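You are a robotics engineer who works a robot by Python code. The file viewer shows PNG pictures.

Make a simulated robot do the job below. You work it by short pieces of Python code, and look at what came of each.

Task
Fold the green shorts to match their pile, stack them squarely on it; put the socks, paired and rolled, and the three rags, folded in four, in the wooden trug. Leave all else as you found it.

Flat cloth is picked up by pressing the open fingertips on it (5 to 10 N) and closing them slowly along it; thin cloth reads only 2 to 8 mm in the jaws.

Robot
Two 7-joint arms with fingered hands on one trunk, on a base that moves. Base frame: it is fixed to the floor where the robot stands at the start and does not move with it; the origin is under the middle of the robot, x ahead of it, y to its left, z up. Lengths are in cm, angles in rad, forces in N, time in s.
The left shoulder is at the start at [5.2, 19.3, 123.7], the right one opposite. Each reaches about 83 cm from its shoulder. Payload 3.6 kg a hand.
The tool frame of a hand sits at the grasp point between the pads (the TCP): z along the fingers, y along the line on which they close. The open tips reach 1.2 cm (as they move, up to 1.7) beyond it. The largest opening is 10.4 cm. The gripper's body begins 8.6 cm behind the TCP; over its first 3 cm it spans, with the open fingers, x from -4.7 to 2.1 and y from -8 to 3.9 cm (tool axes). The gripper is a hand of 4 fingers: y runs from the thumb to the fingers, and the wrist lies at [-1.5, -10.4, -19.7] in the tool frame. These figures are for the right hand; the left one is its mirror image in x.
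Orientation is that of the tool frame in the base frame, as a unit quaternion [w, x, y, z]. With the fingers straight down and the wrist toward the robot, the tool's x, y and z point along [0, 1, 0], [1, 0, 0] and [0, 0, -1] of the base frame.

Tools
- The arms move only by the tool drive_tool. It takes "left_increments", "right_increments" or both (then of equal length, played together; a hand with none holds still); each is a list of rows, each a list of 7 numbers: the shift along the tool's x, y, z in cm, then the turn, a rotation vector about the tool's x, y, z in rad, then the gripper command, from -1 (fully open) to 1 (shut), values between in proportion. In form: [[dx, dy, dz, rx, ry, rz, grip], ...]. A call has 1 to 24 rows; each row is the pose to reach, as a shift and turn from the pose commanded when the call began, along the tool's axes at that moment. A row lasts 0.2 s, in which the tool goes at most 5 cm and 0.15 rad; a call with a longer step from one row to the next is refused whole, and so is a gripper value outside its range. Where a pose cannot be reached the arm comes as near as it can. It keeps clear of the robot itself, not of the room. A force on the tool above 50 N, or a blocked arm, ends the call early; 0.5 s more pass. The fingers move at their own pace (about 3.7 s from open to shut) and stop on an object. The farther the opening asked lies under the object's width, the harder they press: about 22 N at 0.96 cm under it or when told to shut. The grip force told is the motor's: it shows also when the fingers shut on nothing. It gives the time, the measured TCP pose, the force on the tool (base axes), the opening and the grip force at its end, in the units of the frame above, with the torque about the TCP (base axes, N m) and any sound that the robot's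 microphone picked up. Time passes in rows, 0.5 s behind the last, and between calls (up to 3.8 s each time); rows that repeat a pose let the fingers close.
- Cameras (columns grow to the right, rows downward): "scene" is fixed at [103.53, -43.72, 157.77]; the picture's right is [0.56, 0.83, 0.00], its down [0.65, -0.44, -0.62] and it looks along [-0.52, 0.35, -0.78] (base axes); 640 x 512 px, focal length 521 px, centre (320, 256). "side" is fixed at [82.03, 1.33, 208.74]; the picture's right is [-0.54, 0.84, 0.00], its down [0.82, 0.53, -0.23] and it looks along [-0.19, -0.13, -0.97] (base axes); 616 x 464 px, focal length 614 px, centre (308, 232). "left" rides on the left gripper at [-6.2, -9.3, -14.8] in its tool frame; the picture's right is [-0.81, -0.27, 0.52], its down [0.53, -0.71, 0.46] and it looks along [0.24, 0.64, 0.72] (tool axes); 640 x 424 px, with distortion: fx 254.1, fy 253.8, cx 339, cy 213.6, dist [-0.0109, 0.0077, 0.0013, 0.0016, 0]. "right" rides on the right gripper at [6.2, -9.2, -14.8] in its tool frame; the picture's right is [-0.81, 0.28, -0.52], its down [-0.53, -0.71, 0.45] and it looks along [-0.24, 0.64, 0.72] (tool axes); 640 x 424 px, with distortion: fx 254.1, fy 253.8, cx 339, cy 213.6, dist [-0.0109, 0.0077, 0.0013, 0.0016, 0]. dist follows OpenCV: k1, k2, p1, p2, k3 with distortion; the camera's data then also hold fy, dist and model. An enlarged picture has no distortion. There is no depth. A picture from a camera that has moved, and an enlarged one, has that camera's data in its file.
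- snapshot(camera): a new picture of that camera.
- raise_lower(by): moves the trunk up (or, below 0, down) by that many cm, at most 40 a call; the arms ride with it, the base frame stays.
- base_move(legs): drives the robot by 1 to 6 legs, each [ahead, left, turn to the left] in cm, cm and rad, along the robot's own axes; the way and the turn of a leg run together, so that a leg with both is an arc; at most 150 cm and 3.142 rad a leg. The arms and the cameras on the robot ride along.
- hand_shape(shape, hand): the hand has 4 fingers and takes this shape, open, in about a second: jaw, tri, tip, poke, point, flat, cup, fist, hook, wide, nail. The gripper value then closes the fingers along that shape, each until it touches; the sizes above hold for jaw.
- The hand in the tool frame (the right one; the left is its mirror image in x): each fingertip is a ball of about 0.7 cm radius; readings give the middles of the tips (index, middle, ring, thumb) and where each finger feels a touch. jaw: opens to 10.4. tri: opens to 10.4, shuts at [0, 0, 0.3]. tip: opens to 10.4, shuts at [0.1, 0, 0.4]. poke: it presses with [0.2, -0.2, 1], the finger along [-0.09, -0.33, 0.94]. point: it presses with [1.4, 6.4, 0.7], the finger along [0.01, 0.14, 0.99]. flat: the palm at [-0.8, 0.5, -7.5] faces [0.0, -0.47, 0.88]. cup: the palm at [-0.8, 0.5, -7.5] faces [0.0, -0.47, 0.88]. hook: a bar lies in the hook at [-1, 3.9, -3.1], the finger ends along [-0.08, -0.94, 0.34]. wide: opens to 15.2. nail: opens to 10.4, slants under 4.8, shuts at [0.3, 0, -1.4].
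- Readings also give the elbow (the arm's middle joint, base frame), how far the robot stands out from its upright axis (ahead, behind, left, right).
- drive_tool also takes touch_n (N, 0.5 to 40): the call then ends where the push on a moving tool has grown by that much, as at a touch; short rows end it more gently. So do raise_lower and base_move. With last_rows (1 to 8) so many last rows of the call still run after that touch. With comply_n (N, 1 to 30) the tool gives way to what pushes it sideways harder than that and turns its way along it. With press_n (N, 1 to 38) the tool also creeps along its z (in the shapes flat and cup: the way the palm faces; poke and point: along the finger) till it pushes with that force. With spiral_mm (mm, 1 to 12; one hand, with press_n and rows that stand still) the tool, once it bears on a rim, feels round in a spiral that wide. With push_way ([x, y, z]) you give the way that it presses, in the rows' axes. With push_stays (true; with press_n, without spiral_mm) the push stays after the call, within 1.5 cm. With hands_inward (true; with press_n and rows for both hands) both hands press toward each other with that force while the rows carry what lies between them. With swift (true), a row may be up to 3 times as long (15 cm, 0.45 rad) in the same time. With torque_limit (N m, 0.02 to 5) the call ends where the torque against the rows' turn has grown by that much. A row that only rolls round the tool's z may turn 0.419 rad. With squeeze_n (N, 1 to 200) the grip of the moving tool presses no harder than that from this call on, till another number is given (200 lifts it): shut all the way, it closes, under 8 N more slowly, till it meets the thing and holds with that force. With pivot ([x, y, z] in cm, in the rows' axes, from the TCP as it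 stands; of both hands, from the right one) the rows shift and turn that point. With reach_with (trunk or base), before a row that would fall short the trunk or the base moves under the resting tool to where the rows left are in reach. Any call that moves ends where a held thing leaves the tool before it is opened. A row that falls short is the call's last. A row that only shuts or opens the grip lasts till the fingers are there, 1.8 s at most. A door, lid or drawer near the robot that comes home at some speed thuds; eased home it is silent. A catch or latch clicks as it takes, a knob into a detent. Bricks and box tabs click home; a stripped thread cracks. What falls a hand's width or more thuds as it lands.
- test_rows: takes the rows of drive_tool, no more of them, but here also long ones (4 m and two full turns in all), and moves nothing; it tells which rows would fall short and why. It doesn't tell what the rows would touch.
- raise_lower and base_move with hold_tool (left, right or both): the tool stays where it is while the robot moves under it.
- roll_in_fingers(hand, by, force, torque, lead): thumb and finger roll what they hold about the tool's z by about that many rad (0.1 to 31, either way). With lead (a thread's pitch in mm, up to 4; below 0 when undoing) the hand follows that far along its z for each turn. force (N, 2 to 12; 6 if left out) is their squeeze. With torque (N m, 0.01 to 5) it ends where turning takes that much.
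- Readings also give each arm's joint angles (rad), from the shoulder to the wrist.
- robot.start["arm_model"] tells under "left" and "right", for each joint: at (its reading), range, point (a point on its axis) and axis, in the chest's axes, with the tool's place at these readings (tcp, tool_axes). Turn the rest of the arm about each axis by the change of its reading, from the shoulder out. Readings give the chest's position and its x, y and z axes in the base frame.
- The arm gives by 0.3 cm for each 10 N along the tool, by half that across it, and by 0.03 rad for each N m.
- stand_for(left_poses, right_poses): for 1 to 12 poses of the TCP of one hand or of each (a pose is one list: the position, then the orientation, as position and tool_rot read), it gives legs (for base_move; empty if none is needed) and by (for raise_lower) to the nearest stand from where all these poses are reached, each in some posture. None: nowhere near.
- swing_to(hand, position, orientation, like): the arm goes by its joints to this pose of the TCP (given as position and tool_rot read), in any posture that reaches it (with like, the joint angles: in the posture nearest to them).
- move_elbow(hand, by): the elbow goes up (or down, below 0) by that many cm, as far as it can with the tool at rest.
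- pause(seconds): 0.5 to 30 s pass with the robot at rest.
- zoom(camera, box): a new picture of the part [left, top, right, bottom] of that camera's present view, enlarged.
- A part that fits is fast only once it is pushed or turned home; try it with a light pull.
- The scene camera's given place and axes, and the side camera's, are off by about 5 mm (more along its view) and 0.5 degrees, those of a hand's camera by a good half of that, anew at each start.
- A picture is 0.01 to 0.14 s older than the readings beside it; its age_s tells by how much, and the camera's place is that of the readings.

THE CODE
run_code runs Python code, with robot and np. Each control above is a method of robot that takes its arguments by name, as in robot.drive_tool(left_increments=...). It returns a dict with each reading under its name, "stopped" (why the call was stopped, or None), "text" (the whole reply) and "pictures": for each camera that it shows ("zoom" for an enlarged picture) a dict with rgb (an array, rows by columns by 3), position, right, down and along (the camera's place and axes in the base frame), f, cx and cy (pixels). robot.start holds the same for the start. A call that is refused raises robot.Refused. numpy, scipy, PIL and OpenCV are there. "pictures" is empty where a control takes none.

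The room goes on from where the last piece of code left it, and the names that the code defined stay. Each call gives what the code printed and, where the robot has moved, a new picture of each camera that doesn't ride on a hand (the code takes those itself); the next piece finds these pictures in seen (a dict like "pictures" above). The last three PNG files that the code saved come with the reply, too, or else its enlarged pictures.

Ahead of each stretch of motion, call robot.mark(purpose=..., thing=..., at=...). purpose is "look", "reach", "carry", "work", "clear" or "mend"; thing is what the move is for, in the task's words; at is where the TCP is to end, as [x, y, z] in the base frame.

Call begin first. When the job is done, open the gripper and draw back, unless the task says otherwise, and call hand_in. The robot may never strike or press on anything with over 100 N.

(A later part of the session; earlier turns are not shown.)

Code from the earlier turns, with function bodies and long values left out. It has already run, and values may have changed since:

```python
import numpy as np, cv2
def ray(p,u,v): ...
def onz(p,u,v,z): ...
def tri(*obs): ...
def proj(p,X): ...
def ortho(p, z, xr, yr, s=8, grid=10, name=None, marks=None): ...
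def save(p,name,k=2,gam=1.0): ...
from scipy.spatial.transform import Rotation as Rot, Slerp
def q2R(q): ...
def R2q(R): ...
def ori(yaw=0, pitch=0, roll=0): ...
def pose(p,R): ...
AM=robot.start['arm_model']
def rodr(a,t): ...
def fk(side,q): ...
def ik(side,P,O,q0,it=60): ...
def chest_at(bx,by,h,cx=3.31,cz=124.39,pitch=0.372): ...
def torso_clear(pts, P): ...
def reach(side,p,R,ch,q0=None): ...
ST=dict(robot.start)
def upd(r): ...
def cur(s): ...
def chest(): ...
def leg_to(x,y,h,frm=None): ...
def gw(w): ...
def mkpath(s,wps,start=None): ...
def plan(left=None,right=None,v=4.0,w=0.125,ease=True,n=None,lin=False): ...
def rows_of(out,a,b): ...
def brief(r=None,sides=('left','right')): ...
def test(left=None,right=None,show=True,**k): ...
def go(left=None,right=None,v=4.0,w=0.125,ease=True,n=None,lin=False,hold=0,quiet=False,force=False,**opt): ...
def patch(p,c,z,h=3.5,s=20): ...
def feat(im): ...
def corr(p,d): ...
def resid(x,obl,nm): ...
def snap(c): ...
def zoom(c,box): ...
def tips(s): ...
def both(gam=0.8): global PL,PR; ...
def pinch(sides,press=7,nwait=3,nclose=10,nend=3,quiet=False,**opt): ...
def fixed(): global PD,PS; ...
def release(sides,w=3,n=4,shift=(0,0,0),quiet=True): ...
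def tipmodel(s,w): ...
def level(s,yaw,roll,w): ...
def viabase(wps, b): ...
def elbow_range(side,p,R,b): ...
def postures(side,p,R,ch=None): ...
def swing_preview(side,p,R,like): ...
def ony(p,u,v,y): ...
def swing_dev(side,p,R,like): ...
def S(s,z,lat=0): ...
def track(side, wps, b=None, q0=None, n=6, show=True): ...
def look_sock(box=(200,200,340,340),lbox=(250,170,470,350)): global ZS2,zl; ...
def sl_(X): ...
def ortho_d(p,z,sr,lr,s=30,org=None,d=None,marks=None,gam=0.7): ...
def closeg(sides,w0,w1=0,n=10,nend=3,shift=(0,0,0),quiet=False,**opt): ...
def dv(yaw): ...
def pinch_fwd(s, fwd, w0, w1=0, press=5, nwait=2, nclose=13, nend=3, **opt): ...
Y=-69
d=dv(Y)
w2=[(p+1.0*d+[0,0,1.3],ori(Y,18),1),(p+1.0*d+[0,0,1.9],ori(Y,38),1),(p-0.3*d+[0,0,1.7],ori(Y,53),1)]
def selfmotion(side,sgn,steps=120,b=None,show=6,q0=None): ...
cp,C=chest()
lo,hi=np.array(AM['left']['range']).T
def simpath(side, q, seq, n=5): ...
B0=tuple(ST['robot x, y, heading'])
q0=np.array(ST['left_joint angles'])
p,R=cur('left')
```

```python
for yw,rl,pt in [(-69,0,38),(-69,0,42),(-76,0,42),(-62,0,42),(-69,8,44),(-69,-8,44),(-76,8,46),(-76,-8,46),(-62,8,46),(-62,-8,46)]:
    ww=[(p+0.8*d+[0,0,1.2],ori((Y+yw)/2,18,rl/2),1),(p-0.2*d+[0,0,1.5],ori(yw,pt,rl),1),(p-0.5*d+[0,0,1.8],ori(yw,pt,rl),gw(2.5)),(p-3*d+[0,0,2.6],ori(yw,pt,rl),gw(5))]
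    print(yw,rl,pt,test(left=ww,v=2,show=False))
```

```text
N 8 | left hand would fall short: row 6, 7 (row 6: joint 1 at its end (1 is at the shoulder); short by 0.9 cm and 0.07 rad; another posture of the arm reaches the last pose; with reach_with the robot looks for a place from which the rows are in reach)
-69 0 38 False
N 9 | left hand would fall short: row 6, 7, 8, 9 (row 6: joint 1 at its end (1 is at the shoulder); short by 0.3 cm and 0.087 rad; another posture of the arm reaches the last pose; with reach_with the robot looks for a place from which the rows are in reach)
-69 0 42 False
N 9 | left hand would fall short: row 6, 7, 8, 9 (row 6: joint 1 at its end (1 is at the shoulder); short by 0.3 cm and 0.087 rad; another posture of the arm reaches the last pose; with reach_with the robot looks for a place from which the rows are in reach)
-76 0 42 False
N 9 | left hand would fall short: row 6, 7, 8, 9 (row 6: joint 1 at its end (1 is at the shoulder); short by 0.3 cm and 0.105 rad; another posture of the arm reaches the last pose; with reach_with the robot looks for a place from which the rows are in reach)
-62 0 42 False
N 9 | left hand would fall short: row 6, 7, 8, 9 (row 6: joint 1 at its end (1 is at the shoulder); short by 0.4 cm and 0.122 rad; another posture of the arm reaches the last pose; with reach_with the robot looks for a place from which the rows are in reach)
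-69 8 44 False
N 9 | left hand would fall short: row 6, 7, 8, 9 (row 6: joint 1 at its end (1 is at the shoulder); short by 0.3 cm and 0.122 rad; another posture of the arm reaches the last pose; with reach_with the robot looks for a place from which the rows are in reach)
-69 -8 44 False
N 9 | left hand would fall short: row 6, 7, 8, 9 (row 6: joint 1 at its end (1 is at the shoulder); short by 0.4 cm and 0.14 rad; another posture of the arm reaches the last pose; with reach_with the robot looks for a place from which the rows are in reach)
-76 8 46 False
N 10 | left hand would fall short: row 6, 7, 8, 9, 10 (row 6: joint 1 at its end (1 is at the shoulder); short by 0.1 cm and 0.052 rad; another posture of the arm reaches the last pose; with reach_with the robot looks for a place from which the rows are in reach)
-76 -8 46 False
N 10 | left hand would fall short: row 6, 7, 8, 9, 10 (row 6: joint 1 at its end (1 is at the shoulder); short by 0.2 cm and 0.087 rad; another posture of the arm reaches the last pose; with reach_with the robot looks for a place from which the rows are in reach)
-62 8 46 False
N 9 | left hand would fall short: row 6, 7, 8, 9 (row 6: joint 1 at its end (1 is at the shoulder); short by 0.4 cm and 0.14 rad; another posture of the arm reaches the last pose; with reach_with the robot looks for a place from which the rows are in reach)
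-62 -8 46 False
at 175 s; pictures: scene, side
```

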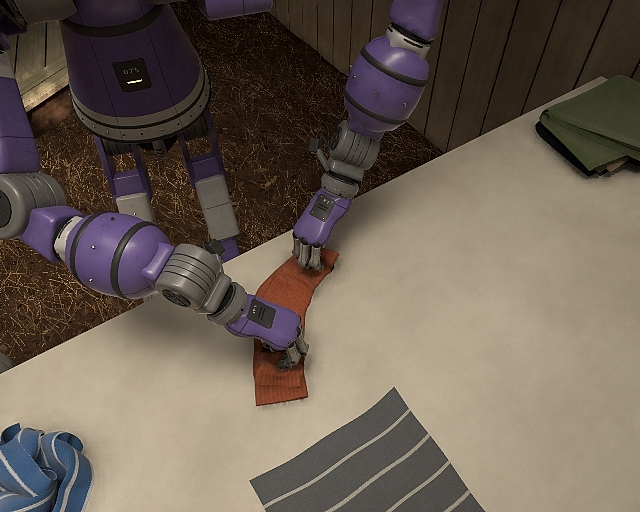

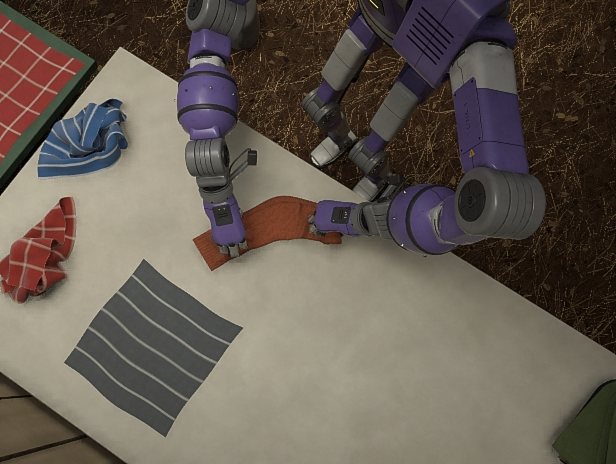

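```python
B0=tuple(ST['robot x, y, heading'])+(3.15,124.74,0.363)
nxt=[((53.5,-13,81.5),-66),((55.5,-18,81.5),-55),((59,-23,81.5),-38),((65,-26,81.5),-25)]
for B in [B0[:3]+(3.15,124.74+6,0.363),B0[:3]+(3.15,116,0.363),B0[:3]+(3.15,110,0.363),B0[:3]+(3.15,104,0.363),(8,-22,-0.268,3.15,110,0.363),(8,-28,-0.268,3.15,110,0.363),(13,-30,-0.268,3.15,112,0.363),(13,-24,-0.5,3.15,112,0.363)]:
    seq=[(p,R,B0),(p,R,B),(w2[0][0],w2[0][1],B),(w2[1][0],w2[1][1],B),(w2[2][0],w2[2][1],B)]
    for c_,y_ in nxt: seq+=[(np.array(c_),ori(y_,0),B),(np.array(c_)+[0,0,1.7],ori(y_,52),B)]
    o=simpath('left',q0,seq,n=6)
    print(np.round(B,2))
    for i in [0,3,4,5,6,7,9,11]: print('   ',i,o[i][0].round(2),o[i][3].round(0),'err',round(o[i][1],1),'marg',round(o[i][2],2),'tot',round(o[i][4],1))
```

```text
[ 13.1  -24.22  -0.27   3.15 130.74   0.36]
    0 [-1.11  2.53  0.05  1.88  1.95  0.61 -0.42] [ 53.   3. 130.] err 0.2 marg 0.04 tot 0.5
    3 [-1.11  1.93  0.24  1.76  1.1   0.9  -0.21] [ 48.  12. 129.] err 12.8 marg 0.04 tot 2.0
    4 [-1.11  2.53  0.13  1.89  2.09  0.54 -0.5 ] [ 53.   3. 130.] err 11.8 marg 0.04 tot 2.0
    5 [-1.11  2.29 -0.02  1.78  1.5   1.21 -0.31] [ 44.  16. 129.] err 10.4 marg 0.04 tot 1.4
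    6 [-1.11  2.53  0.3   1.92  2.57  0.49 -0.78] [ 53.   3. 130.] err 10.0 marg 0.04 tot 1.7
    7 [-1.11  2.52 -0.04  1.87  1.83  1.37 -0.39] [ 49.  11. 129.] err 11.6 marg 0.04 tot 1.0
    9 [-1.11  2.53  0.19  2.    2.23  1.18 -0.44] [ 53.   3. 130.] err 11.4 marg 0.04 tot 0.7
    11 [-1.11  2.53  0.34  1.95  2.49  1.1  -0.49] [ 53.   3. 130.] err 12.8 marg 0.04 tot 0.6
[ 13.1  -24.22  -0.27   3.15 116.     0.36]
    0 [-0.46  2.21 -0.06  2.25  2.09  0.16 -0.68] [ 45.  13. 126.] err 0.0 marg 0.26 tot 0.4
    3 [-0.2   0.65  0.29  1.87  2.38 -0.98 -1.76] [18. 15. 93.] err 0.0 marg 0.48 tot 0.3
    4 [ 0.35  1.22 -0.34  2.25  1.18 -0.9  -0.18] [ 33.  20. 104.] err 0.0 marg 0.26 tot 1.8
    5 [-0.17  0.63  0.25  1.92  2.31 -0.87 -1.7 ] [18. 14. 93.] err 0.0 marg 0.27 tot 1.7
    6 [ 0.56  0.99 -0.49  2.25  0.88 -1.1   0.15] [36. 16. 98.] err 0.1 marg 0.24 tot 2.4
    7 [-0.02  1.12 -0.4   2.06  0.7   0.39  0.04] [ 27.  20. 101.] err 0.0 marg 0.23 tot 1.5
    9 [-0.02  0.49 -0.19  2.13  0.21 -0.06  0.16] [19.  9. 89.] err 0.0 marg 0.23 tot 1.4
    11 [ 0.14  0.17 -0.2   2.01 -0.27 -0.22  0.39] [21. -1. 85.] err 0.0 marg 0.39 tot 1.3
[ 13.1  -24.22  -0.27   3.15 110.     0.36]
    0 [-0.14  2.18 -0.17  2.34  2.1  -0.02 -0.63] [ 40.  15. 123.] err 0.0 marg 0.17 tot 0.8
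    3 [ 2.4   2.06 -2.53  2.18  2.82 -0.62 -1.9 ] [ 20.  23. 101.] err 3.9 marg 0.04 tot 0.2
    4 [ 1.71  1.49 -1.66  2.33  1.35 -0.72 -0.02] [ 36.  21. 108.] err 2.0 marg 0.04 tot 2.0
    5 [ 2.39  1.99 -2.53  2.25  2.82 -0.45 -1.86] [ 22.  24. 102.] err 4.4 marg 0.04 tot 2.1
    6 [-0.37  2.53  0.08  2.34  2.82  0.3  -0.83] [ 46.   5. 126.] err 2.7 marg 0.04 tot 3.6
    7 [-0.99  1.79  0.36  2.24  1.49  0.85 -0.44] [ 39.  20. 108.] err 0.0 marg 0.11 tot 1.6
    9 [-1.05  2.38  0.3   2.31  2.19  1.52 -0.72] [ 51.   7. 110.] err 2.5 marg 0.04 tot 1.2
    11 [-1.11  2.53  0.53  2.19  2.56  1.6  -0.76] [ 53.   2. 109.] err 5.7 marg 0.04 tot 1.3
[ 13.1  -24.22  -0.27   3.15 104.     0.36]
    0 [ 0.18  2.14 -0.22  2.38  2.18 -0.24 -0.61] [ 36.  17. 119.] err 0.0 marg 0.13 tot 1.1
    3 [ 2.52  2.11 -2.53  2.2   2.82 -0.67 -1.81] [20. 23. 93.] err 0.6 marg 0.04 tot 0.5
    4 [ 1.75  1.52 -1.46  2.37  1.53 -0.88 -0.04] [ 35.  22. 103.] err 0.0 marg 0.11 tot 1.8
    5 [ 2.51  2.05 -2.53  2.27  2.82 -0.5  -1.78] [21. 23. 94.] err 1.2 marg 0.04 tot 2.0
    6 [ 1.4   1.29 -1.07  2.38  1.22 -1.06  0.41] [41. 18. 99.] err 0.0 marg 0.07 tot 2.8
    7 [ 1.43  1.61 -1.79  2.39 -1.65 -0.51  2.72] [ 32.  23. 102.] err 0.2 marg 0.04 tot 3.1
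    9 [ 1.27  1.3  -1.61  2.47 -0.85 -0.89  1.9 ] [39. 19. 96.] err 1.3 marg 0.04 tot 1.8
    11 [ 1.42  1.02 -1.66  2.33 -0.61 -1.21  1.76] [45. 13. 94.] err 0.0 marg 0.15 tot 1.5
[  8.   -22.    -0.27   3.15 110.     0.36]
    0 [-0.34  2.16  0.12  2.17  2.12 -0.14 -0.58] [ 38.  16. 121.] err 0.0 marg 0.33 tot 0.6
    3 [-0.11  1.06  0.07  1.93  2.82 -0.68 -1.93] [21. 23. 94.] err 0.0 marg 0.04 tot 0.3
    4 [-0.37  2.35  0.11  2.15  2.79 -0.02 -1.08] [ 40.  12. 124.] err 0.0 marg 0.04 tot 1.6
    5 [-0.04  1.07 -0.01  1.98  2.82 -0.54 -1.92] [22. 22. 94.] err 2.1 marg 0.04 tot 2.5
    6 [ 1.75  1.15 -1.64  2.14  1.12 -0.81  0.43] [ 40.  18. 106.] err 0.1 marg 0.07 tot 2.9
    7 [ 0.1   0.93 -0.16  2.11 -0.68  0.18  1.48] [22. 20. 90.] err 0.0 marg 0.28 tot 2.2
    9 [ 0.84  1.08 -1.15  2.17 -0.93 -0.68  1.86] [34. 18. 95.] err 0.0 marg 0.27 tot 1.8
    11 [ 1.08  0.86 -1.31  2.01 -0.73 -0.96  1.72] [39. 12. 93.] err 0.0 marg 0.45 tot 1.5
[  8.   -28.    -0.27   3.15 110.     0.36]
    0 [-0.07  1.83 -0.02  2.11  2.01 -0.45 -0.7 ] [ 32.  17. 115.] err 0.0 marg 0.37 tot 0.9
    3 [ 2.51  2.01 -2.53  2.01  2.82 -0.71 -1.83] [ 17.  19. 101.] err 4.4 marg 0.04 tot 0.2
    4 [ 2.14  1.48 -2.07  2.12  1.65 -0.69 -0.35] [ 32.  17. 109.] err 2.6 marg 0.04 tot 1.6
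    5 [ 2.49  1.95 -2.53  2.08  2.82 -0.55 -1.8 ] [ 19.  20. 102.] err 4.9 marg 0.04 tot 1.6
    6 [ 2.38  1.25 -2.38  2.15  1.28 -0.55  0.3 ] [ 37.  14. 113.] err 3.1 marg 0.04 tot 2.2
    7 [ 1.68  1.48 -2.14  2.05  1.19  0.67 -0.07] [ 31.  18. 106.] err 0.0 marg 0.18 tot 1.9
    9 [ 1.83  1.21 -2.33  2.17  2.01  0.97 -0.76] [ 38.  13. 106.] err 5.4 marg 0.04 tot 1.2
    11 [ 1.97  0.85 -2.47  2.06  2.43  1.31 -0.79] [ 45.   5. 108.] err 6.6 marg 0.04 tot 1.3
[ 13.   -30.    -0.27   3.15 112.     0.36]
    0 [ 0.25  1.89 -0.51  2.24  2.06 -0.29 -0.84] [ 34.  15. 119.] err 0.0 marg 0.27 tot 1.1
    3 [ 2.43  2.14 -2.53  2.    2.82 -0.84 -1.94] [ 18.  17. 102.] err 3.4 marg 0.04 tot 0.2
    4 [ 1.69  1.63 -1.72  2.26  1.56 -0.64 -0.36] [ 32.  17. 111.] err 1.6 marg 0.04 tot 1.7
    5 [ 2.42  2.1  -2.53  2.08  2.82 -0.69 -1.92] [ 19.  17. 103.] err 3.8 marg 0.04 tot 1.9
    6 [ 1.45  1.47 -1.45  2.3   1.12 -0.7   0.26] [ 36.  15. 109.] err 2.2 marg 0.04 tot 2.5
    7 [ 1.92  1.55 -2.53  2.1   1.12  0.78 -0.14] [ 33.  17. 109.] err 0.0 marg 0.04 tot 2.5
    9 [ 1.74  1.27 -2.4   2.24  1.87  1.06 -0.78] [ 41.  13. 107.] err 4.7 marg 0.04 tot 1.1
    11 [ 1.85  0.93 -2.47  2.17  2.3   1.41 -0.85] [ 48.   5. 107.] err 6.0 marg 0.04 tot 1.0
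[ 13.   -24.    -0.5    3.15 112.     0.36]
    0 [ 0.25  2.12 -0.79  2.41  1.86  0.11 -0.52] [ 43.  13. 125.] err 0.0 marg 0.1 tot 1.2
    3 [ 0.35  1.76 -1.32  2.02  0.96  1.23 -0.06] [ 42.  17. 114.] err 0.0 marg 0.34 tot 0.3
    4 [-0.03  2.28 -0.57  2.41  2.    0.28 -0.47] [ 47.   8. 128.] err 0.0 marg 0.1 tot 1.7
    5 [ 0.22  1.76 -1.15  2.08  1.07  1.16 -0.14] [ 43.  17. 114.] err 0.0 marg 0.11 tot 1.2
    6 [-0.21  2.3  -0.26  2.44  2.81  0.42 -0.96] [ 50.   5. 127.] err 0.0 marg 0.05 tot 1.8
    7 [ 0.26  1.64 -1.09  2.24  1.4   1.02 -0.46] [ 43.  17. 111.] err 0.0 marg 0.05 tot 1.4
    9 [-1.09  2.24  0.11  2.33  2.11  1.74 -0.69] [ 56.   2. 111.] err 0.7 marg 0.04 tot 1.2
    11 [-1.07  2.53  0.22  2.24  2.62  1.9  -0.53] [ 58.  -7. 112.] err 3.8 marg 0.04 tot 1.4
at 175 s; pictures: none, as the robot has not moved
```

```python
robot.mark(purpose='work',thing='socks',at=p.tolist())
r=upd(robot.raise_lower(by=-9,hold_tool='both')); brief(r)
for s in ('left','right'): print(s,ST[s+'_joint angles'])
print(ST['chest axes'],[ (k,ST[k]) for k in ST if 'stands' in k])
p,R=cur('left')
w2=[(p+1.0*d+[0,0,1.3],ori(Y,18),1),(p+1.0*d+[0,0,1.9],ori(Y,38),1),(p-0.3*d+[0,0,1.7],ori(Y,53),1)]
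track('left',w2); test(left=w2,v=2)
selfmotion('left',1,steps=80,show=10); print(); selfmotion('left',-1,steps=100,show=10)
```

```text
>> right_still pressing with: 10
>> stops so far: 1
left [ 52.49 -11.27  81.33] z [ 0.01 -0.02 -1.  ] y [ 0.36 -0.93  0.03] F [-0.3, -0.2, 4.6] w 1.53 ff 7.8 elb [46.3, 12.6, 126.3]
right [ 65.93 -26.2   81.39] z [ 0.03  0.04 -1.  ] y [0.71 0.71 0.05] F [0.4, 0.0, 8.9] w 1.15 ff 0.2 elb [37.1, -52.8, 93.5]
t 177.4 base [13.1, -24.23, -0.268] chest [18.63, -25.74, 115.37] pitch 0.522 [-37.6, 16.0]
left [-0.209, 2.227, -0.185, 2.339, 2.103, 0.216, -0.723]
right [1.309, 0.138, -0.953, 1.552, 0.763, -1.203, -0.044]
[[0.8351, -0.2322, -0.4987], [0.2681, 0.9634, 0.0002], [0.4804, -0.1338, 0.8668]] [('stands out', [57.0, 27.0, 52.0, 28.0])]
[ 53. -12.  83.] err 0.0 [ 0.9   1.67 -1.1   2.29  2.45 -0.12 -1.42] elb [ 35.  22. 115.] marg 0.22
[ 53. -12.  83.] err 2.6 [ 2.38  1.86 -2.53  2.22  2.82 -0.39 -1.94] elb [ 28.  23. 110.] marg 0.04
[ 52. -11.  83.] err 6.0 [ 2.44  2.06 -2.53  2.17  2.82 -0.62 -2.  ] elb [ 22.  23. 108.] marg 0.04
N 9 | every row is in reach
0 [-0.2   2.21 -0.18  2.34  2.14  0.2  -0.77] [ 46.   13.  126.1] 0.02
10 [-0.18  2.12 -0.15  2.34  2.53  0.13 -1.2 ] [ 44.6  14.9 124.7] 0.01
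limit [-0.16  2.07 -0.14  2.34  2.86  0.11 -1.55] [ 44.   15.7 124. ]

0 [-0.21  2.24 -0.19  2.34  2.07  0.23 -0.68] [ 46.4  12.2 126.5] 0.02
10 [-0.31  2.53 -0.28  2.34  1.87  0.52 -0.36] [ 50.    4.9 129.2] 0.01
20 [-0.31  2.53 -0.28  2.34  1.86  0.52 -0.35] [ 50.    4.9 129.2] 0.03
30 [-0.31  2.53 -0.28  2.34  1.86  0.52 -0.35] [ 50.    4.9 129.2] 0.03
40 [-0.31  2.53 -0.28  2.34  1.86  0.52 -0.35] [ 50.    4.9 129.2] 0.03
50 [-0.31  2.53 -0.28  2.34  1.86  0.52 -0.35] [ 50.    4.9 129.2] 0.03
60 [-0.31  2.53 -0.28  2.34  1.86  0.52 -0.35] [ 50.    4.9 129.2] 0.03
70 [-0.31  2.53 -0.28  2.34  1.86  0.52 -0.35] [ 50.    4.9 129.2] 0.03
80 [-0.31  2.53 -0.28  2.34  1.86  0.52 -0.35] [ 50.    4.9 129.2] 0.03
90 [-0.31  2.53 -0.28  2.34  1.86  0.52 -0.35] [ 50.    4.9 129.2] 0.03
at 177 s; pictures: scene, side
```

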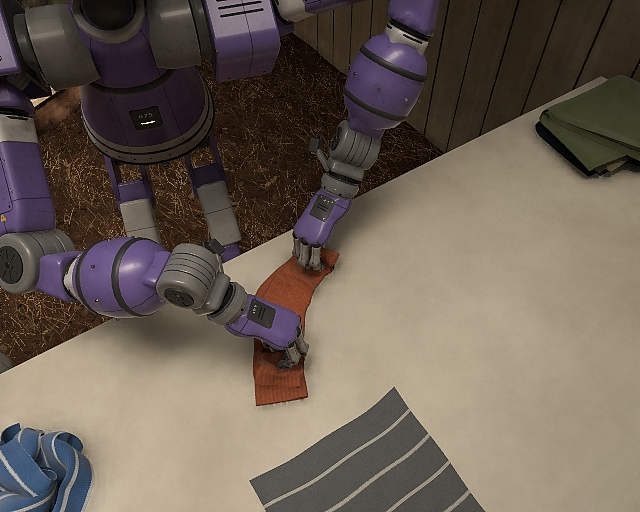

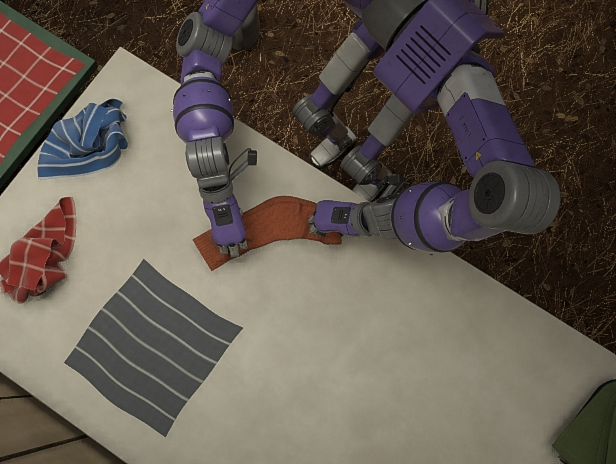

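```python
robot.mark(purpose='work',thing='socks',at=w2[-1][0].tolist())
r=go(left=w2,v=2)
print(ST['left_joint angles']); print(tips('left'))
look_sock(box=(270,180,380,290),lbox=(250,170,520,370))
```

```text
>> right_still pressing with: 10
>> left joints allow a turn about the tool's z of: [3.142, -1.571]
>> stops so far: 1
left [ 52.35 -10.94  82.92] z [ 0.28 -0.75 -0.6 ] y [ 0.22 -0.56  0.8 ] F [-0.2, 0.3, -0.1] w 1.37 ff 8.3 elb [32.6, 22.4, 109.0]
t 180.0 base [13.1, -24.23, -0.268] chest [18.64, -25.74, 115.34] pitch 0.522 [-37.6, 16.0]
[-0.255, 1.442, -0.211, 1.936, 0.532, 0.89, 0.284]
[[ 52.17 -12.11  83.74]
 [ 53.67 -11.37  83.71]
 [ 55.24 -10.55  83.66]
 [ 52.15 -10.6   82.37]]
at 180 s; pictures: scene, side, b.png, a.png, c.png
```

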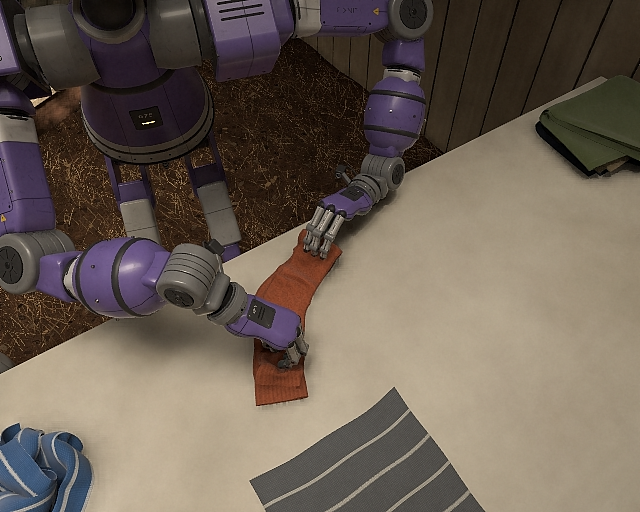

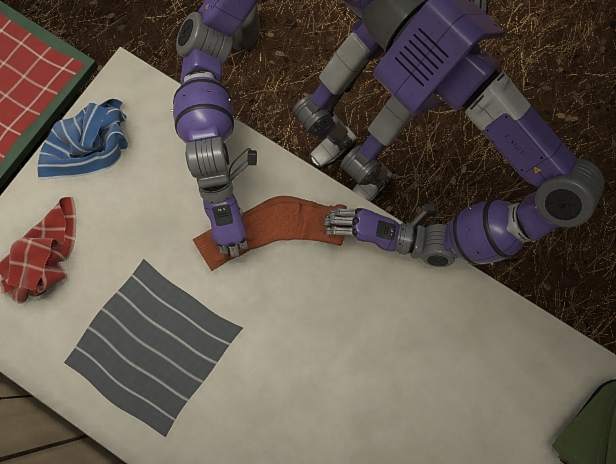

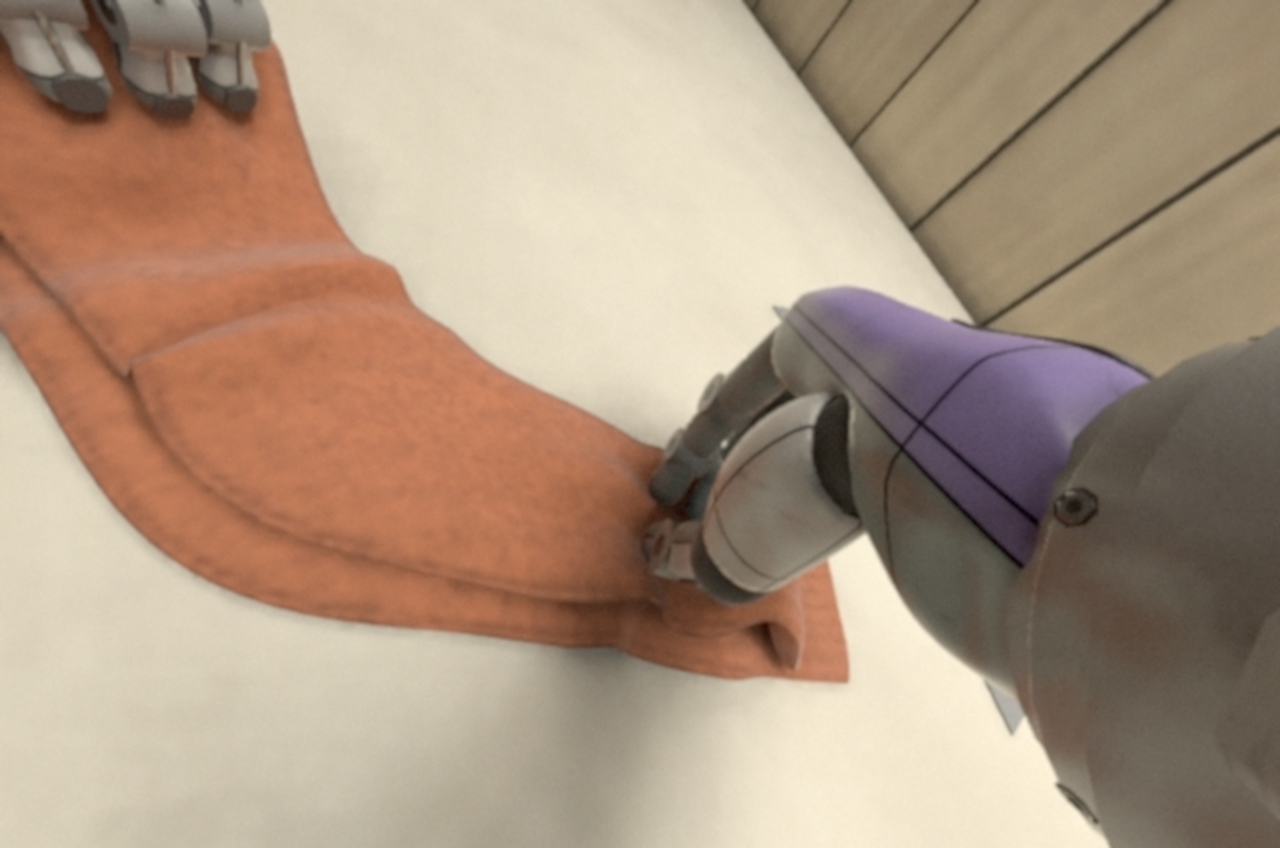

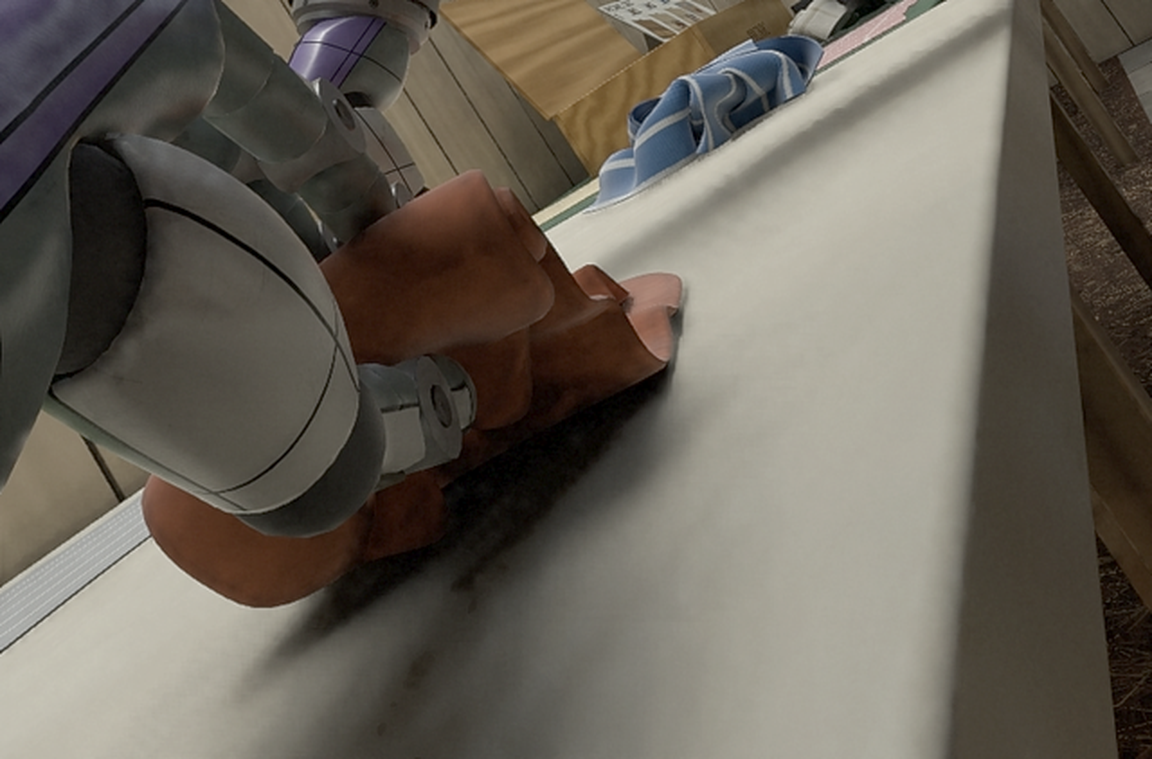

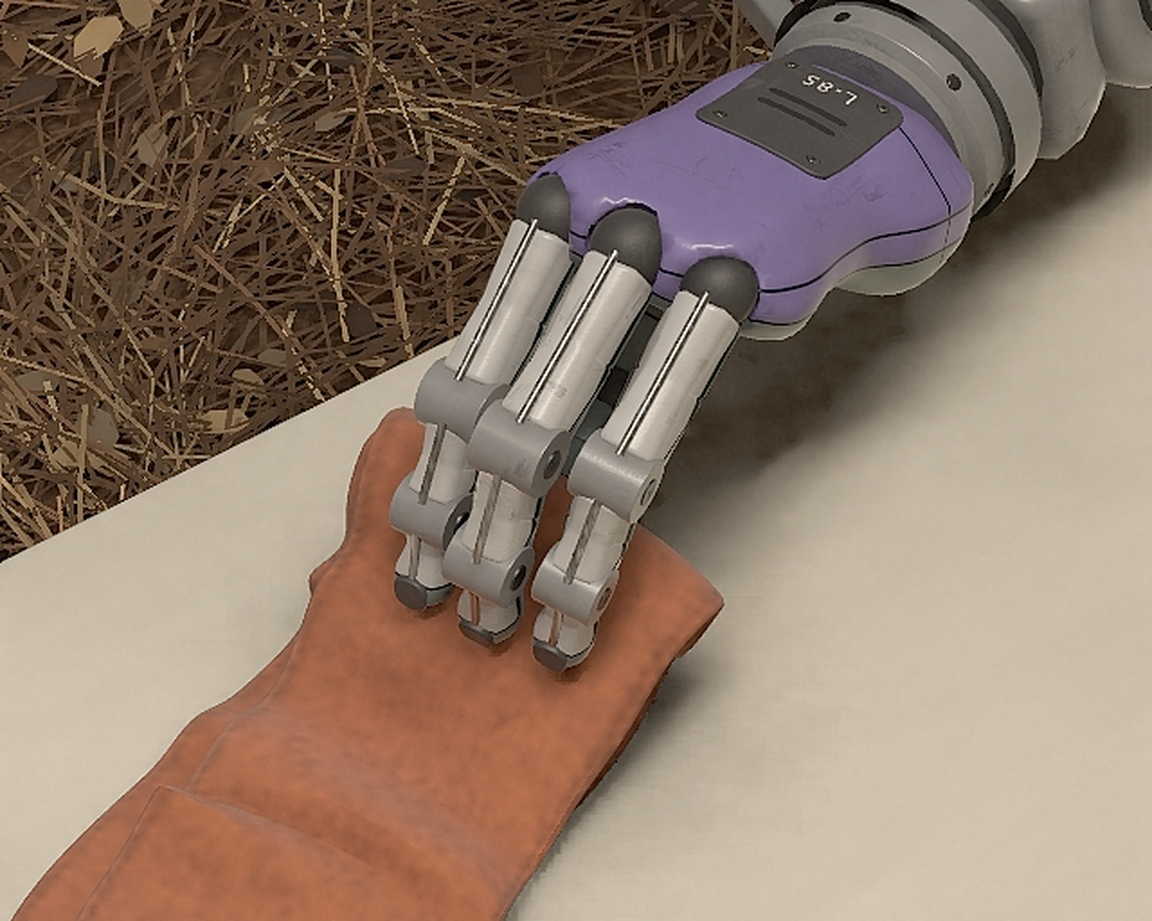

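```python
p,R=cur('left')
w3=[(p+[0,0,-0.1],ori(Y,53),gw(2.6)),(p-1.8*d+[0,0,0.3],ori(Y,52),gw(3.8)),(p-5.0*d+[0,0,1.0],ori(Y,49),gw(5.0))]
track('left',w3)
robot.mark(purpose='clear',thing='socks',at=w3[-1][0].tolist())
r=go(left=w3,n=8)
print(ST['left_joint angles']); print(tips('left'))
look_sock(box=(270,180,380,290),lbox=(250,150,520,350))
fixed(); ortho(PD,80.5,(40,80),(-40,10),s=16,name='b.png');
```

```text
[ 52. -11.  83.] err 0.0 [-0.25  1.44 -0.21  1.93  0.52  0.89  0.28] elb [ 32.  22. 109.] marg 0.58
[52. -9. 83.] err 0.0 [-0.41  1.63 -0.21  1.93  0.74  1.04  0.1 ] elb [ 36.  22. 113.] marg 0.58
[51. -6. 84.] err 0.0 [-0.32  1.85 -0.5   1.95  0.91  1.22 -0.02] elb [ 40.  20. 117.] marg 0.56
>> right_still pressing with: 10
>> left joints allow a turn about the tool's z of: [3.142, -1.571]
>> stops so far: 1
left [50.59 -6.29 83.92] z [ 0.27 -0.71 -0.65] y [ 0.23 -0.61  0.76] F [-0.2, 0.2, -0.1] w 4.77 ff 0.1 elb [40.9, 19.51, 117.19]
t 182.0 base [13.1, -24.22, -0.268] chest [18.61, -25.73, 115.45] pitch 0.521 [-37.6, 16.0]
[-0.37, 1.861, -0.468, 1.944, 0.925, 1.241, -0.04]
[[50.95 -8.73 85.99]
 [52.46 -8.05 86.05]
 [53.82 -7.31 86.39]
 [49.93 -4.52 81.22]]
at 182 s; pictures: scene, side, a.png, c.png, b.png
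```

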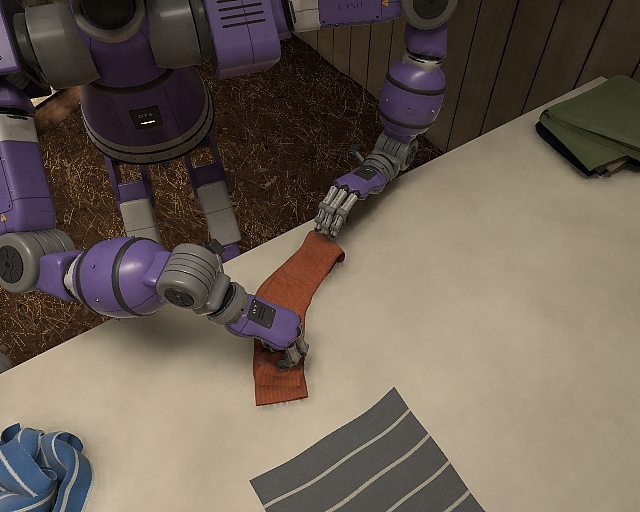

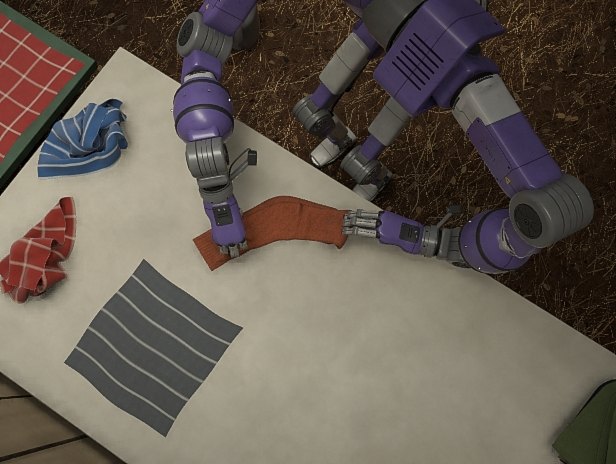

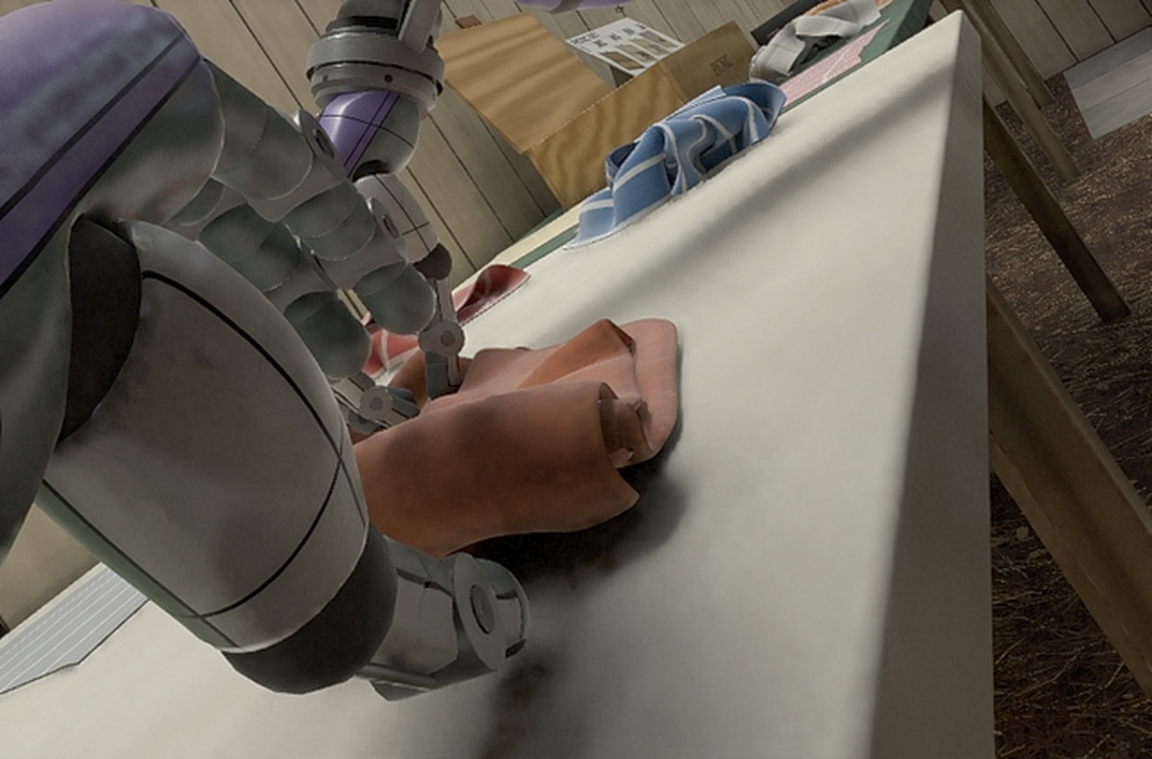

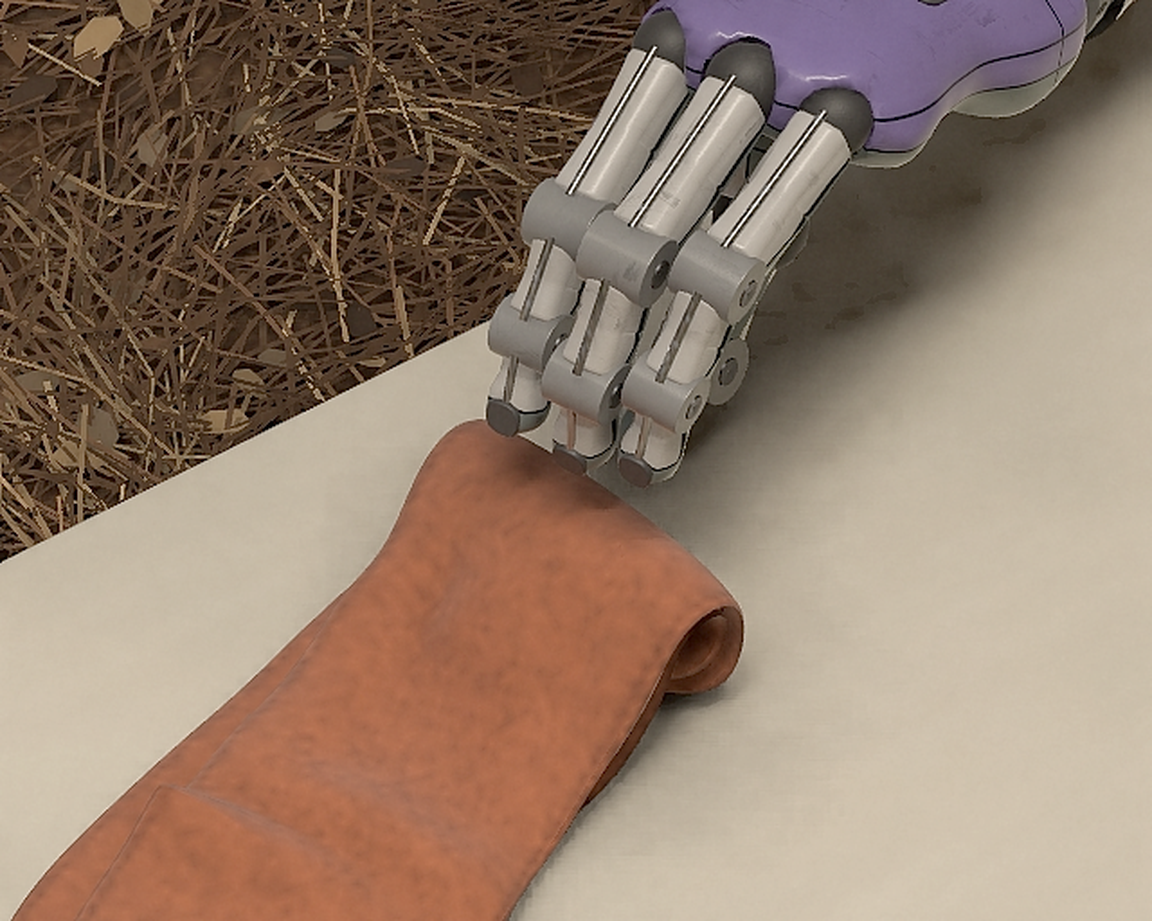

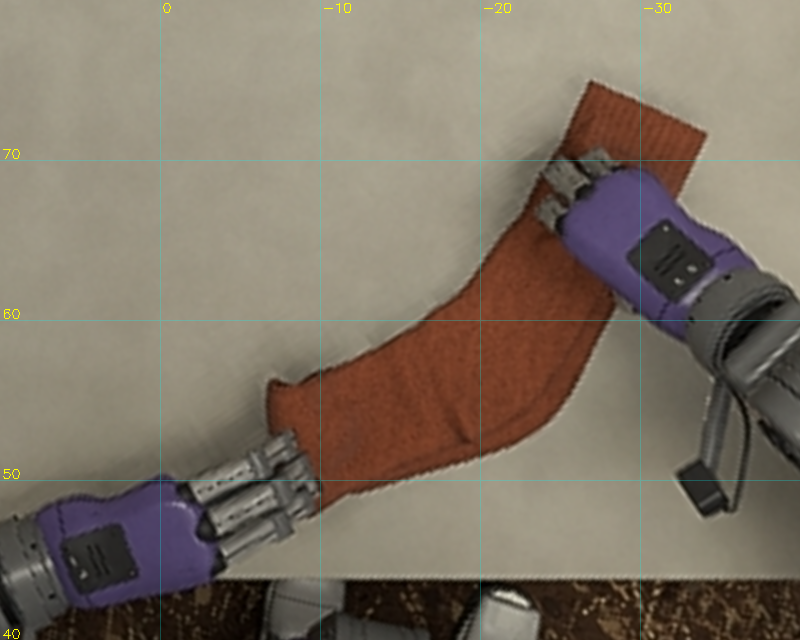

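```python
selfmotion('left',1,steps=70,show=7); print(); selfmotion('left',-1,steps=40,show=10)
```

```text
0 [-0.33  1.84 -0.49  1.94  0.9   1.22 -0.02] [ 40.3  19.8 117.1] 0.02
7 [-0.03  1.74 -0.69  1.94  0.79  1.12  0.07] [ 37.3  21.3 116.2] 0.04
14 [ 0.28  1.7  -0.95  1.94  0.73  1.08  0.12] [ 35.8  21.9 115.6] 0.01
21 [ 0.59  1.68 -1.23  1.94  0.68  1.05  0.16] [ 34.7  22.3 115.2] 0.0
28 [ 0.9   1.67 -1.51  1.94  0.64  1.03  0.19] [ 33.9  22.5 114.8] 0.03
35 [ 1.21  1.67 -1.79  1.94  0.61  1.01  0.22] [ 33.1  22.7 114.4] 0.0
42 [ 1.51  1.69 -2.07  1.94  0.56  0.99  0.26] [ 32.2  22.9 113.9] 0.04
49 [ 1.82  1.72 -2.34  1.94  0.5   0.96  0.32] [ 31.   23.2 113.2] 0.03
56 [ 2.06  1.77 -2.53  1.95  0.41  0.93  0.4 ] [ 29.3  23.4 112.2] 0.05
63 [ 2.06  1.77 -2.53  1.94  0.41  0.93  0.39] [ 29.4  23.4 112.2] 0.01

0 [-0.41  1.88 -0.45  1.94  0.95  1.26 -0.06] [ 41.5  19.1 117.4] 0.02
10 [-0.71  2.18 -0.42  1.94  1.18  1.56 -0.22] [ 48.6  13.3 117.5] 0.03
20 [-0.94  2.49 -0.52  1.94  1.4   1.93 -0.33] [ 54.    5.2 114.5] 0.0
30 [-0.97  2.53 -0.54  1.95  1.42  1.97 -0.34] [ 54.4   4.3 114. ] 0.03
at 182 s; pictures: none, as the robot has not moved
```

```python
cyc=[((52.5,-12,81.5),-70),((54.5,-17,81.5),-60),((57.5,-21.5,81.5),-45),((63,-25,81.5),-28)]
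def simq(side,q,poses,ch,n=5):
    cp,C=ch; lo,hi=np.array(AM[side]['range']).T; Q=[];E=[];EL=[]
    for (p0,R0),(p1,R1) in zip(poses[:-1],poses[1:]):
        sl=Slerp([0,1],Rot.concatenate([R0,R1]))
        for t in np.linspace(0,1,n+1)[1:]:
            q,e,pts=ik(side,C.T@(np.array(p0)+(np.array(p1)-np.array(p0))*t-cp),C.T@sl(t).as_matrix(),q,it=15); Q.append(q);E.append(e);EL.append(C@pts[3]+cp)
    return np.array(Q),np.array(E),np.array(EL)
poses=[]
for c_,y_ in cyc: poses+=[(np.array(c_),ori(y_,0)),(np.array(c_)+[0,0,1.7],ori(y_,52)),(np.array(c_)+[0,0,2.6]-5*dv(y_),ori(y_,49))]
res=[]
import itertools,time
t0=time.time()
for bx,by,bh,tr in itertools.product([0,7,13],[-24,-14,-4],[-0.268,0.0,-0.55],[(5.72,115.4,0.521),(3.15,124.7,0.363)]):
    ch=chest_at(bx,by,bh,*tr); cp,C=ch; best=None
    for s0 in ([0.6,0.5,-0.3,1.9,1.0,-1.0,0.0],[0.9,0.9,-0.8,1.9,1.2,-0.9,-0.2],[0.3,0.2,0.2,1.9,1.0,-1.4,0.0]):
        q,e,pts=ik('left',C.T@(poses[0][0]-cp),C.T@poses[0][1].as_matrix(),s0)
        if e>0.2: continue
        Q,E,EL=simq('left',q,poses,ch,n=4)
        sc=min(np.abs(Q[:,5]).min(),1.57-Q[:,1].max(),2*np.minimum(Q-lo,hi-Q).min())-E.max()
        if best is None or sc>best[0]: best=(round(sc,2),(bx,by,bh,tr[1]),q.round(2).tolist(),round(np.abs(Q[:,5]).min(),2),round(Q[:,1].max(),2),round(np.minimum(Q-lo,hi-Q).min(),2),EL[:,2].min().round(),EL[:,0].max().round())
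    if best: res.append(best)
res.sort(reverse=True); print(time.time()-t0)
for x in res[:14]: print(x)
```

```text
6.32075309753418
(np.float64(0.16), (13, -14, 0.0, 115.4), [0.78, 0.29, -0.45, 2.16, 0.78, -1.64, -0.41], np.float64(0.21), np.float64(0.64), np.float64(0.14), np.float64(83.0), np.float64(34.0))
(np.float64(0.14), (7, -14, 0.0, 115.4), [0.93, 0.27, -0.46, 1.94, 0.83, -1.59, -0.48], np.float64(0.19), np.float64(0.46), np.float64(0.14), np.float64(83.0), np.float64(32.0))
(np.float64(0.13), (7, -24, -0.55, 115.4), [0.04, 0.61, 0.64, 2.24, 1.24, -1.47, -0.64], np.float64(0.17), np.float64(0.83), np.float64(0.16), np.float64(85.0), np.float64(35.0))
(np.float64(0.13), (0, -4, -0.268, 115.4), [1.02, 0.28, -0.39, 1.76, 0.76, -1.5, -0.39], np.float64(0.18), np.float64(0.59), np.float64(0.17), np.float64(84.0), np.float64(32.0))
(np.float64(0.13), (0, -24, 0.0, 115.4), [1.05, 0.4, -0.32, 1.65, 1.03, -1.57, -0.75], np.float64(0.17), np.float64(0.6), np.float64(0.46), np.float64(85.0), np.float64(31.0))
(np.float64(0.12), (7, -14, -0.268, 115.4), [0.69, 0.47, -0.16, 2.14, 0.89, -1.58, -0.41], np.float64(0.17), np.float64(0.71), np.float64(0.3), np.float64(83.0), np.float64(35.0))
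(np.float64(0.1), (13, -14, -0.268, 115.4), [0.64, 0.79, -0.39, 2.35, 0.93, -1.31, -0.11], np.float64(0.15), np.float64(1.11), np.float64(0.12), np.float64(83.0), np.float64(40.0))
(np.float64(0.08), (0, -14, -0.268, 115.4), [0.88, 0.46, -0.2, 1.87, 0.93, -1.54, -0.52], np.float64(0.13), np.float64(0.59), np.float64(0.41), np.float64(83.0), np.float64(32.0))
(np.float64(0.07), (13, -4, -0.268, 115.4), [0.87, 0.5, -0.65, 2.23, 0.7, -1.45, 0.02], np.float64(0.12), np.float64(1.21), np.float64(0.08), np.float64(83.0), np.float64(40.0))
(np.float64(0.07), (0, -14, 0.0, 115.4), [1.11, 0.22, -0.47, 1.63, 0.87, -1.53, -0.6], np.float64(0.12), np.float64(0.39), np.float64(0.11), np.float64(84.0), np.float64(30.0))
(np.float64(0.07), (0, -24, -0.55, 115.4), [-0.06, 1.1, 0.47, 1.99, 1.49, -1.03, -0.6], np.float64(0.12), np.float64(1.42), np.float64(0.38), np.float64(88.0), np.float64(38.0))
(np.float64(0.04), (7, -14, -0.55, 115.4), [0.3, 0.58, 0.28, 2.3, 0.99, -1.5, -0.39], np.float64(0.09), np.float64(0.69), np.float64(0.16), np.float64(83.0), np.float64(36.0))
(np.float64(0.04), (0, -14, -0.55, 115.4), [0.51, 0.63, 0.22, 2.04, 1.03, -1.5, -0.48], np.float64(0.08), np.float64(0.66), np.float64(0.36), np.float64(83.0), np.float64(34.0))
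(np.float64(0.03), (13, -4, 0.0, 115.4), [0.86, 0.07, -0.66, 2.03, 0.56, -1.62, -0.31], np.float64(0.23), np.float64(0.49), np.float64(0.04), np.float64(83.0), np.float64(37.0))
at 182 s; pictures: none, as the robot has not moved
```

```python
def testw(side,wps,show=True):
    p0,R0=cur(side); rows=[[*R0.inv().apply(np.array(w[0])-p0).tolist(),*(R0.inv()*w[1]).as_rotvec().tolist(),0.0] for w in wps]
    r=robot.test_rows(**{side+'_increments':rows}); t='\n'.join(l for l in r['text'].split('\n') if 'fingertips' not in l)
    if show: print(t)
    return 'fall short' not in t
p,R=cur('left')
seq=[]
for c_,y_ in cyc:
    c_=np.array(c_); seq+=[(c_-3*dv(y_)+[0,0,5],ori(y_,20)),(c_-1.5*dv(y_),ori(y_,0)),(c_+1.5*dv(y_),ori(y_,0)),(c_+1.5*dv(y_)+[0,0,1.7],ori(y_,52)),(c_+[0,0,2.6]-4*dv(y_),ori(y_,49))]
testw('left',seq)
for B in [(7,-24,-0.268),(7,-18,-0.268),(13,-16,-0.268),(5,-14,-0.268),(7,-24,-0.5),(7,-14,-0.5),(7,-30,-0.268),(7,-24,0.0)]:
    print(B,end=' '); testw('left',viabase([(p,R)]+seq,B))
```

```text
left hand would fall short: row 11, 12, 13, 14, 16, 17, 18, 19 (row 11: joint 4 at its end (1 is at the shoulder); short by 1.4 cm and 0.122 rad; another posture of the arm reaches the last pose; with reach_with the robot looks for a place from which the rows are in reach)
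(7, -24, -0.268) left hand would fall short: row 13, 14, 17, 18, 19, 20 (row 13: joint 2, 5 at its end (1 is at the shoulder); short by 1.3 cm and 0.087 rad; another posture of the arm reaches the last pose; with reach_with the robot looks for a place from which the rows are in reach)
(7, -18, -0.268) left hand would fall short: row 9, 13, 14, 15, 17, 18, 19, 20 (row 9: joint 2, 5 at its end (1 is at the shoulder); short by 2.7 cm and 0.0 rad; another posture of the arm reaches the last pose; with reach_with the robot looks for a place from which the rows are in reach)
(13, -16, -0.268) left hand would fall short: row 8, 9, 13, 14, 15, 17, 18, 19, 20, 21 (row 8: joint 2, 5 at its end (1 is at the shoulder); short by 0.9 cm and 0.07 rad; another posture of the arm reaches the last pose; with reach_with the robot looks for a place from which the rows are in reach)
(5, -14, -0.268) left hand would fall short: row 17, 18, 19, 20 (row 17: the arm would meet the robot's body; short by 3.4 cm and 0.244 rad; another posture of the arm reaches the last pose; with reach_with the robot looks for a place from which the rows are in reach)
(7, -24, -0.5) left hand would fall short: row 18, 19, 20 (row 18: joint 2, 5 at its end (1 is at the shoulder); short by 5.2 cm and 0.367 rad; another posture of the arm reaches the last pose; with reach_with the robot looks for a place from which the rows are in reach)
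(7, -14, -0.5) every row is in reach
(7, -30, -0.268) every row is in reach
(7, -24, 0.0) left hand would fall short: row 12, 13, 14, 15, 17, 18, 19, 20 (row 12: the arm would meet the other arm; short by 1.6 cm and 0.122 rad; another posture of the arm reaches the last pose; with reach_with the robot looks for a place from which the rows are in reach)
at 182 s; pictures: scene, side
```

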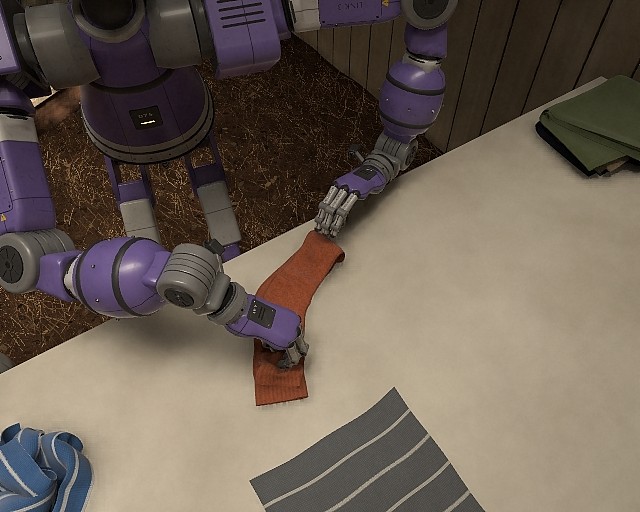

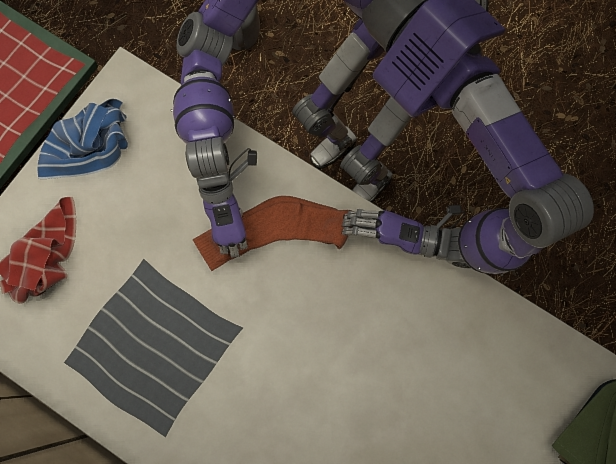

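```python
z1=zoom('scene',(318,238,358,278)); save(z1,'a.png',1.6,0.55)
z2=zoom('left',(350,215,430,295)); save(z2,'b.png',1.8,0.45)
z3=zoom('side',(310,205,370,260)); save(z3,'c.png',1.6,0.55)
```

```text
at 182 s; pictures: a.png, b.png, c.png
```

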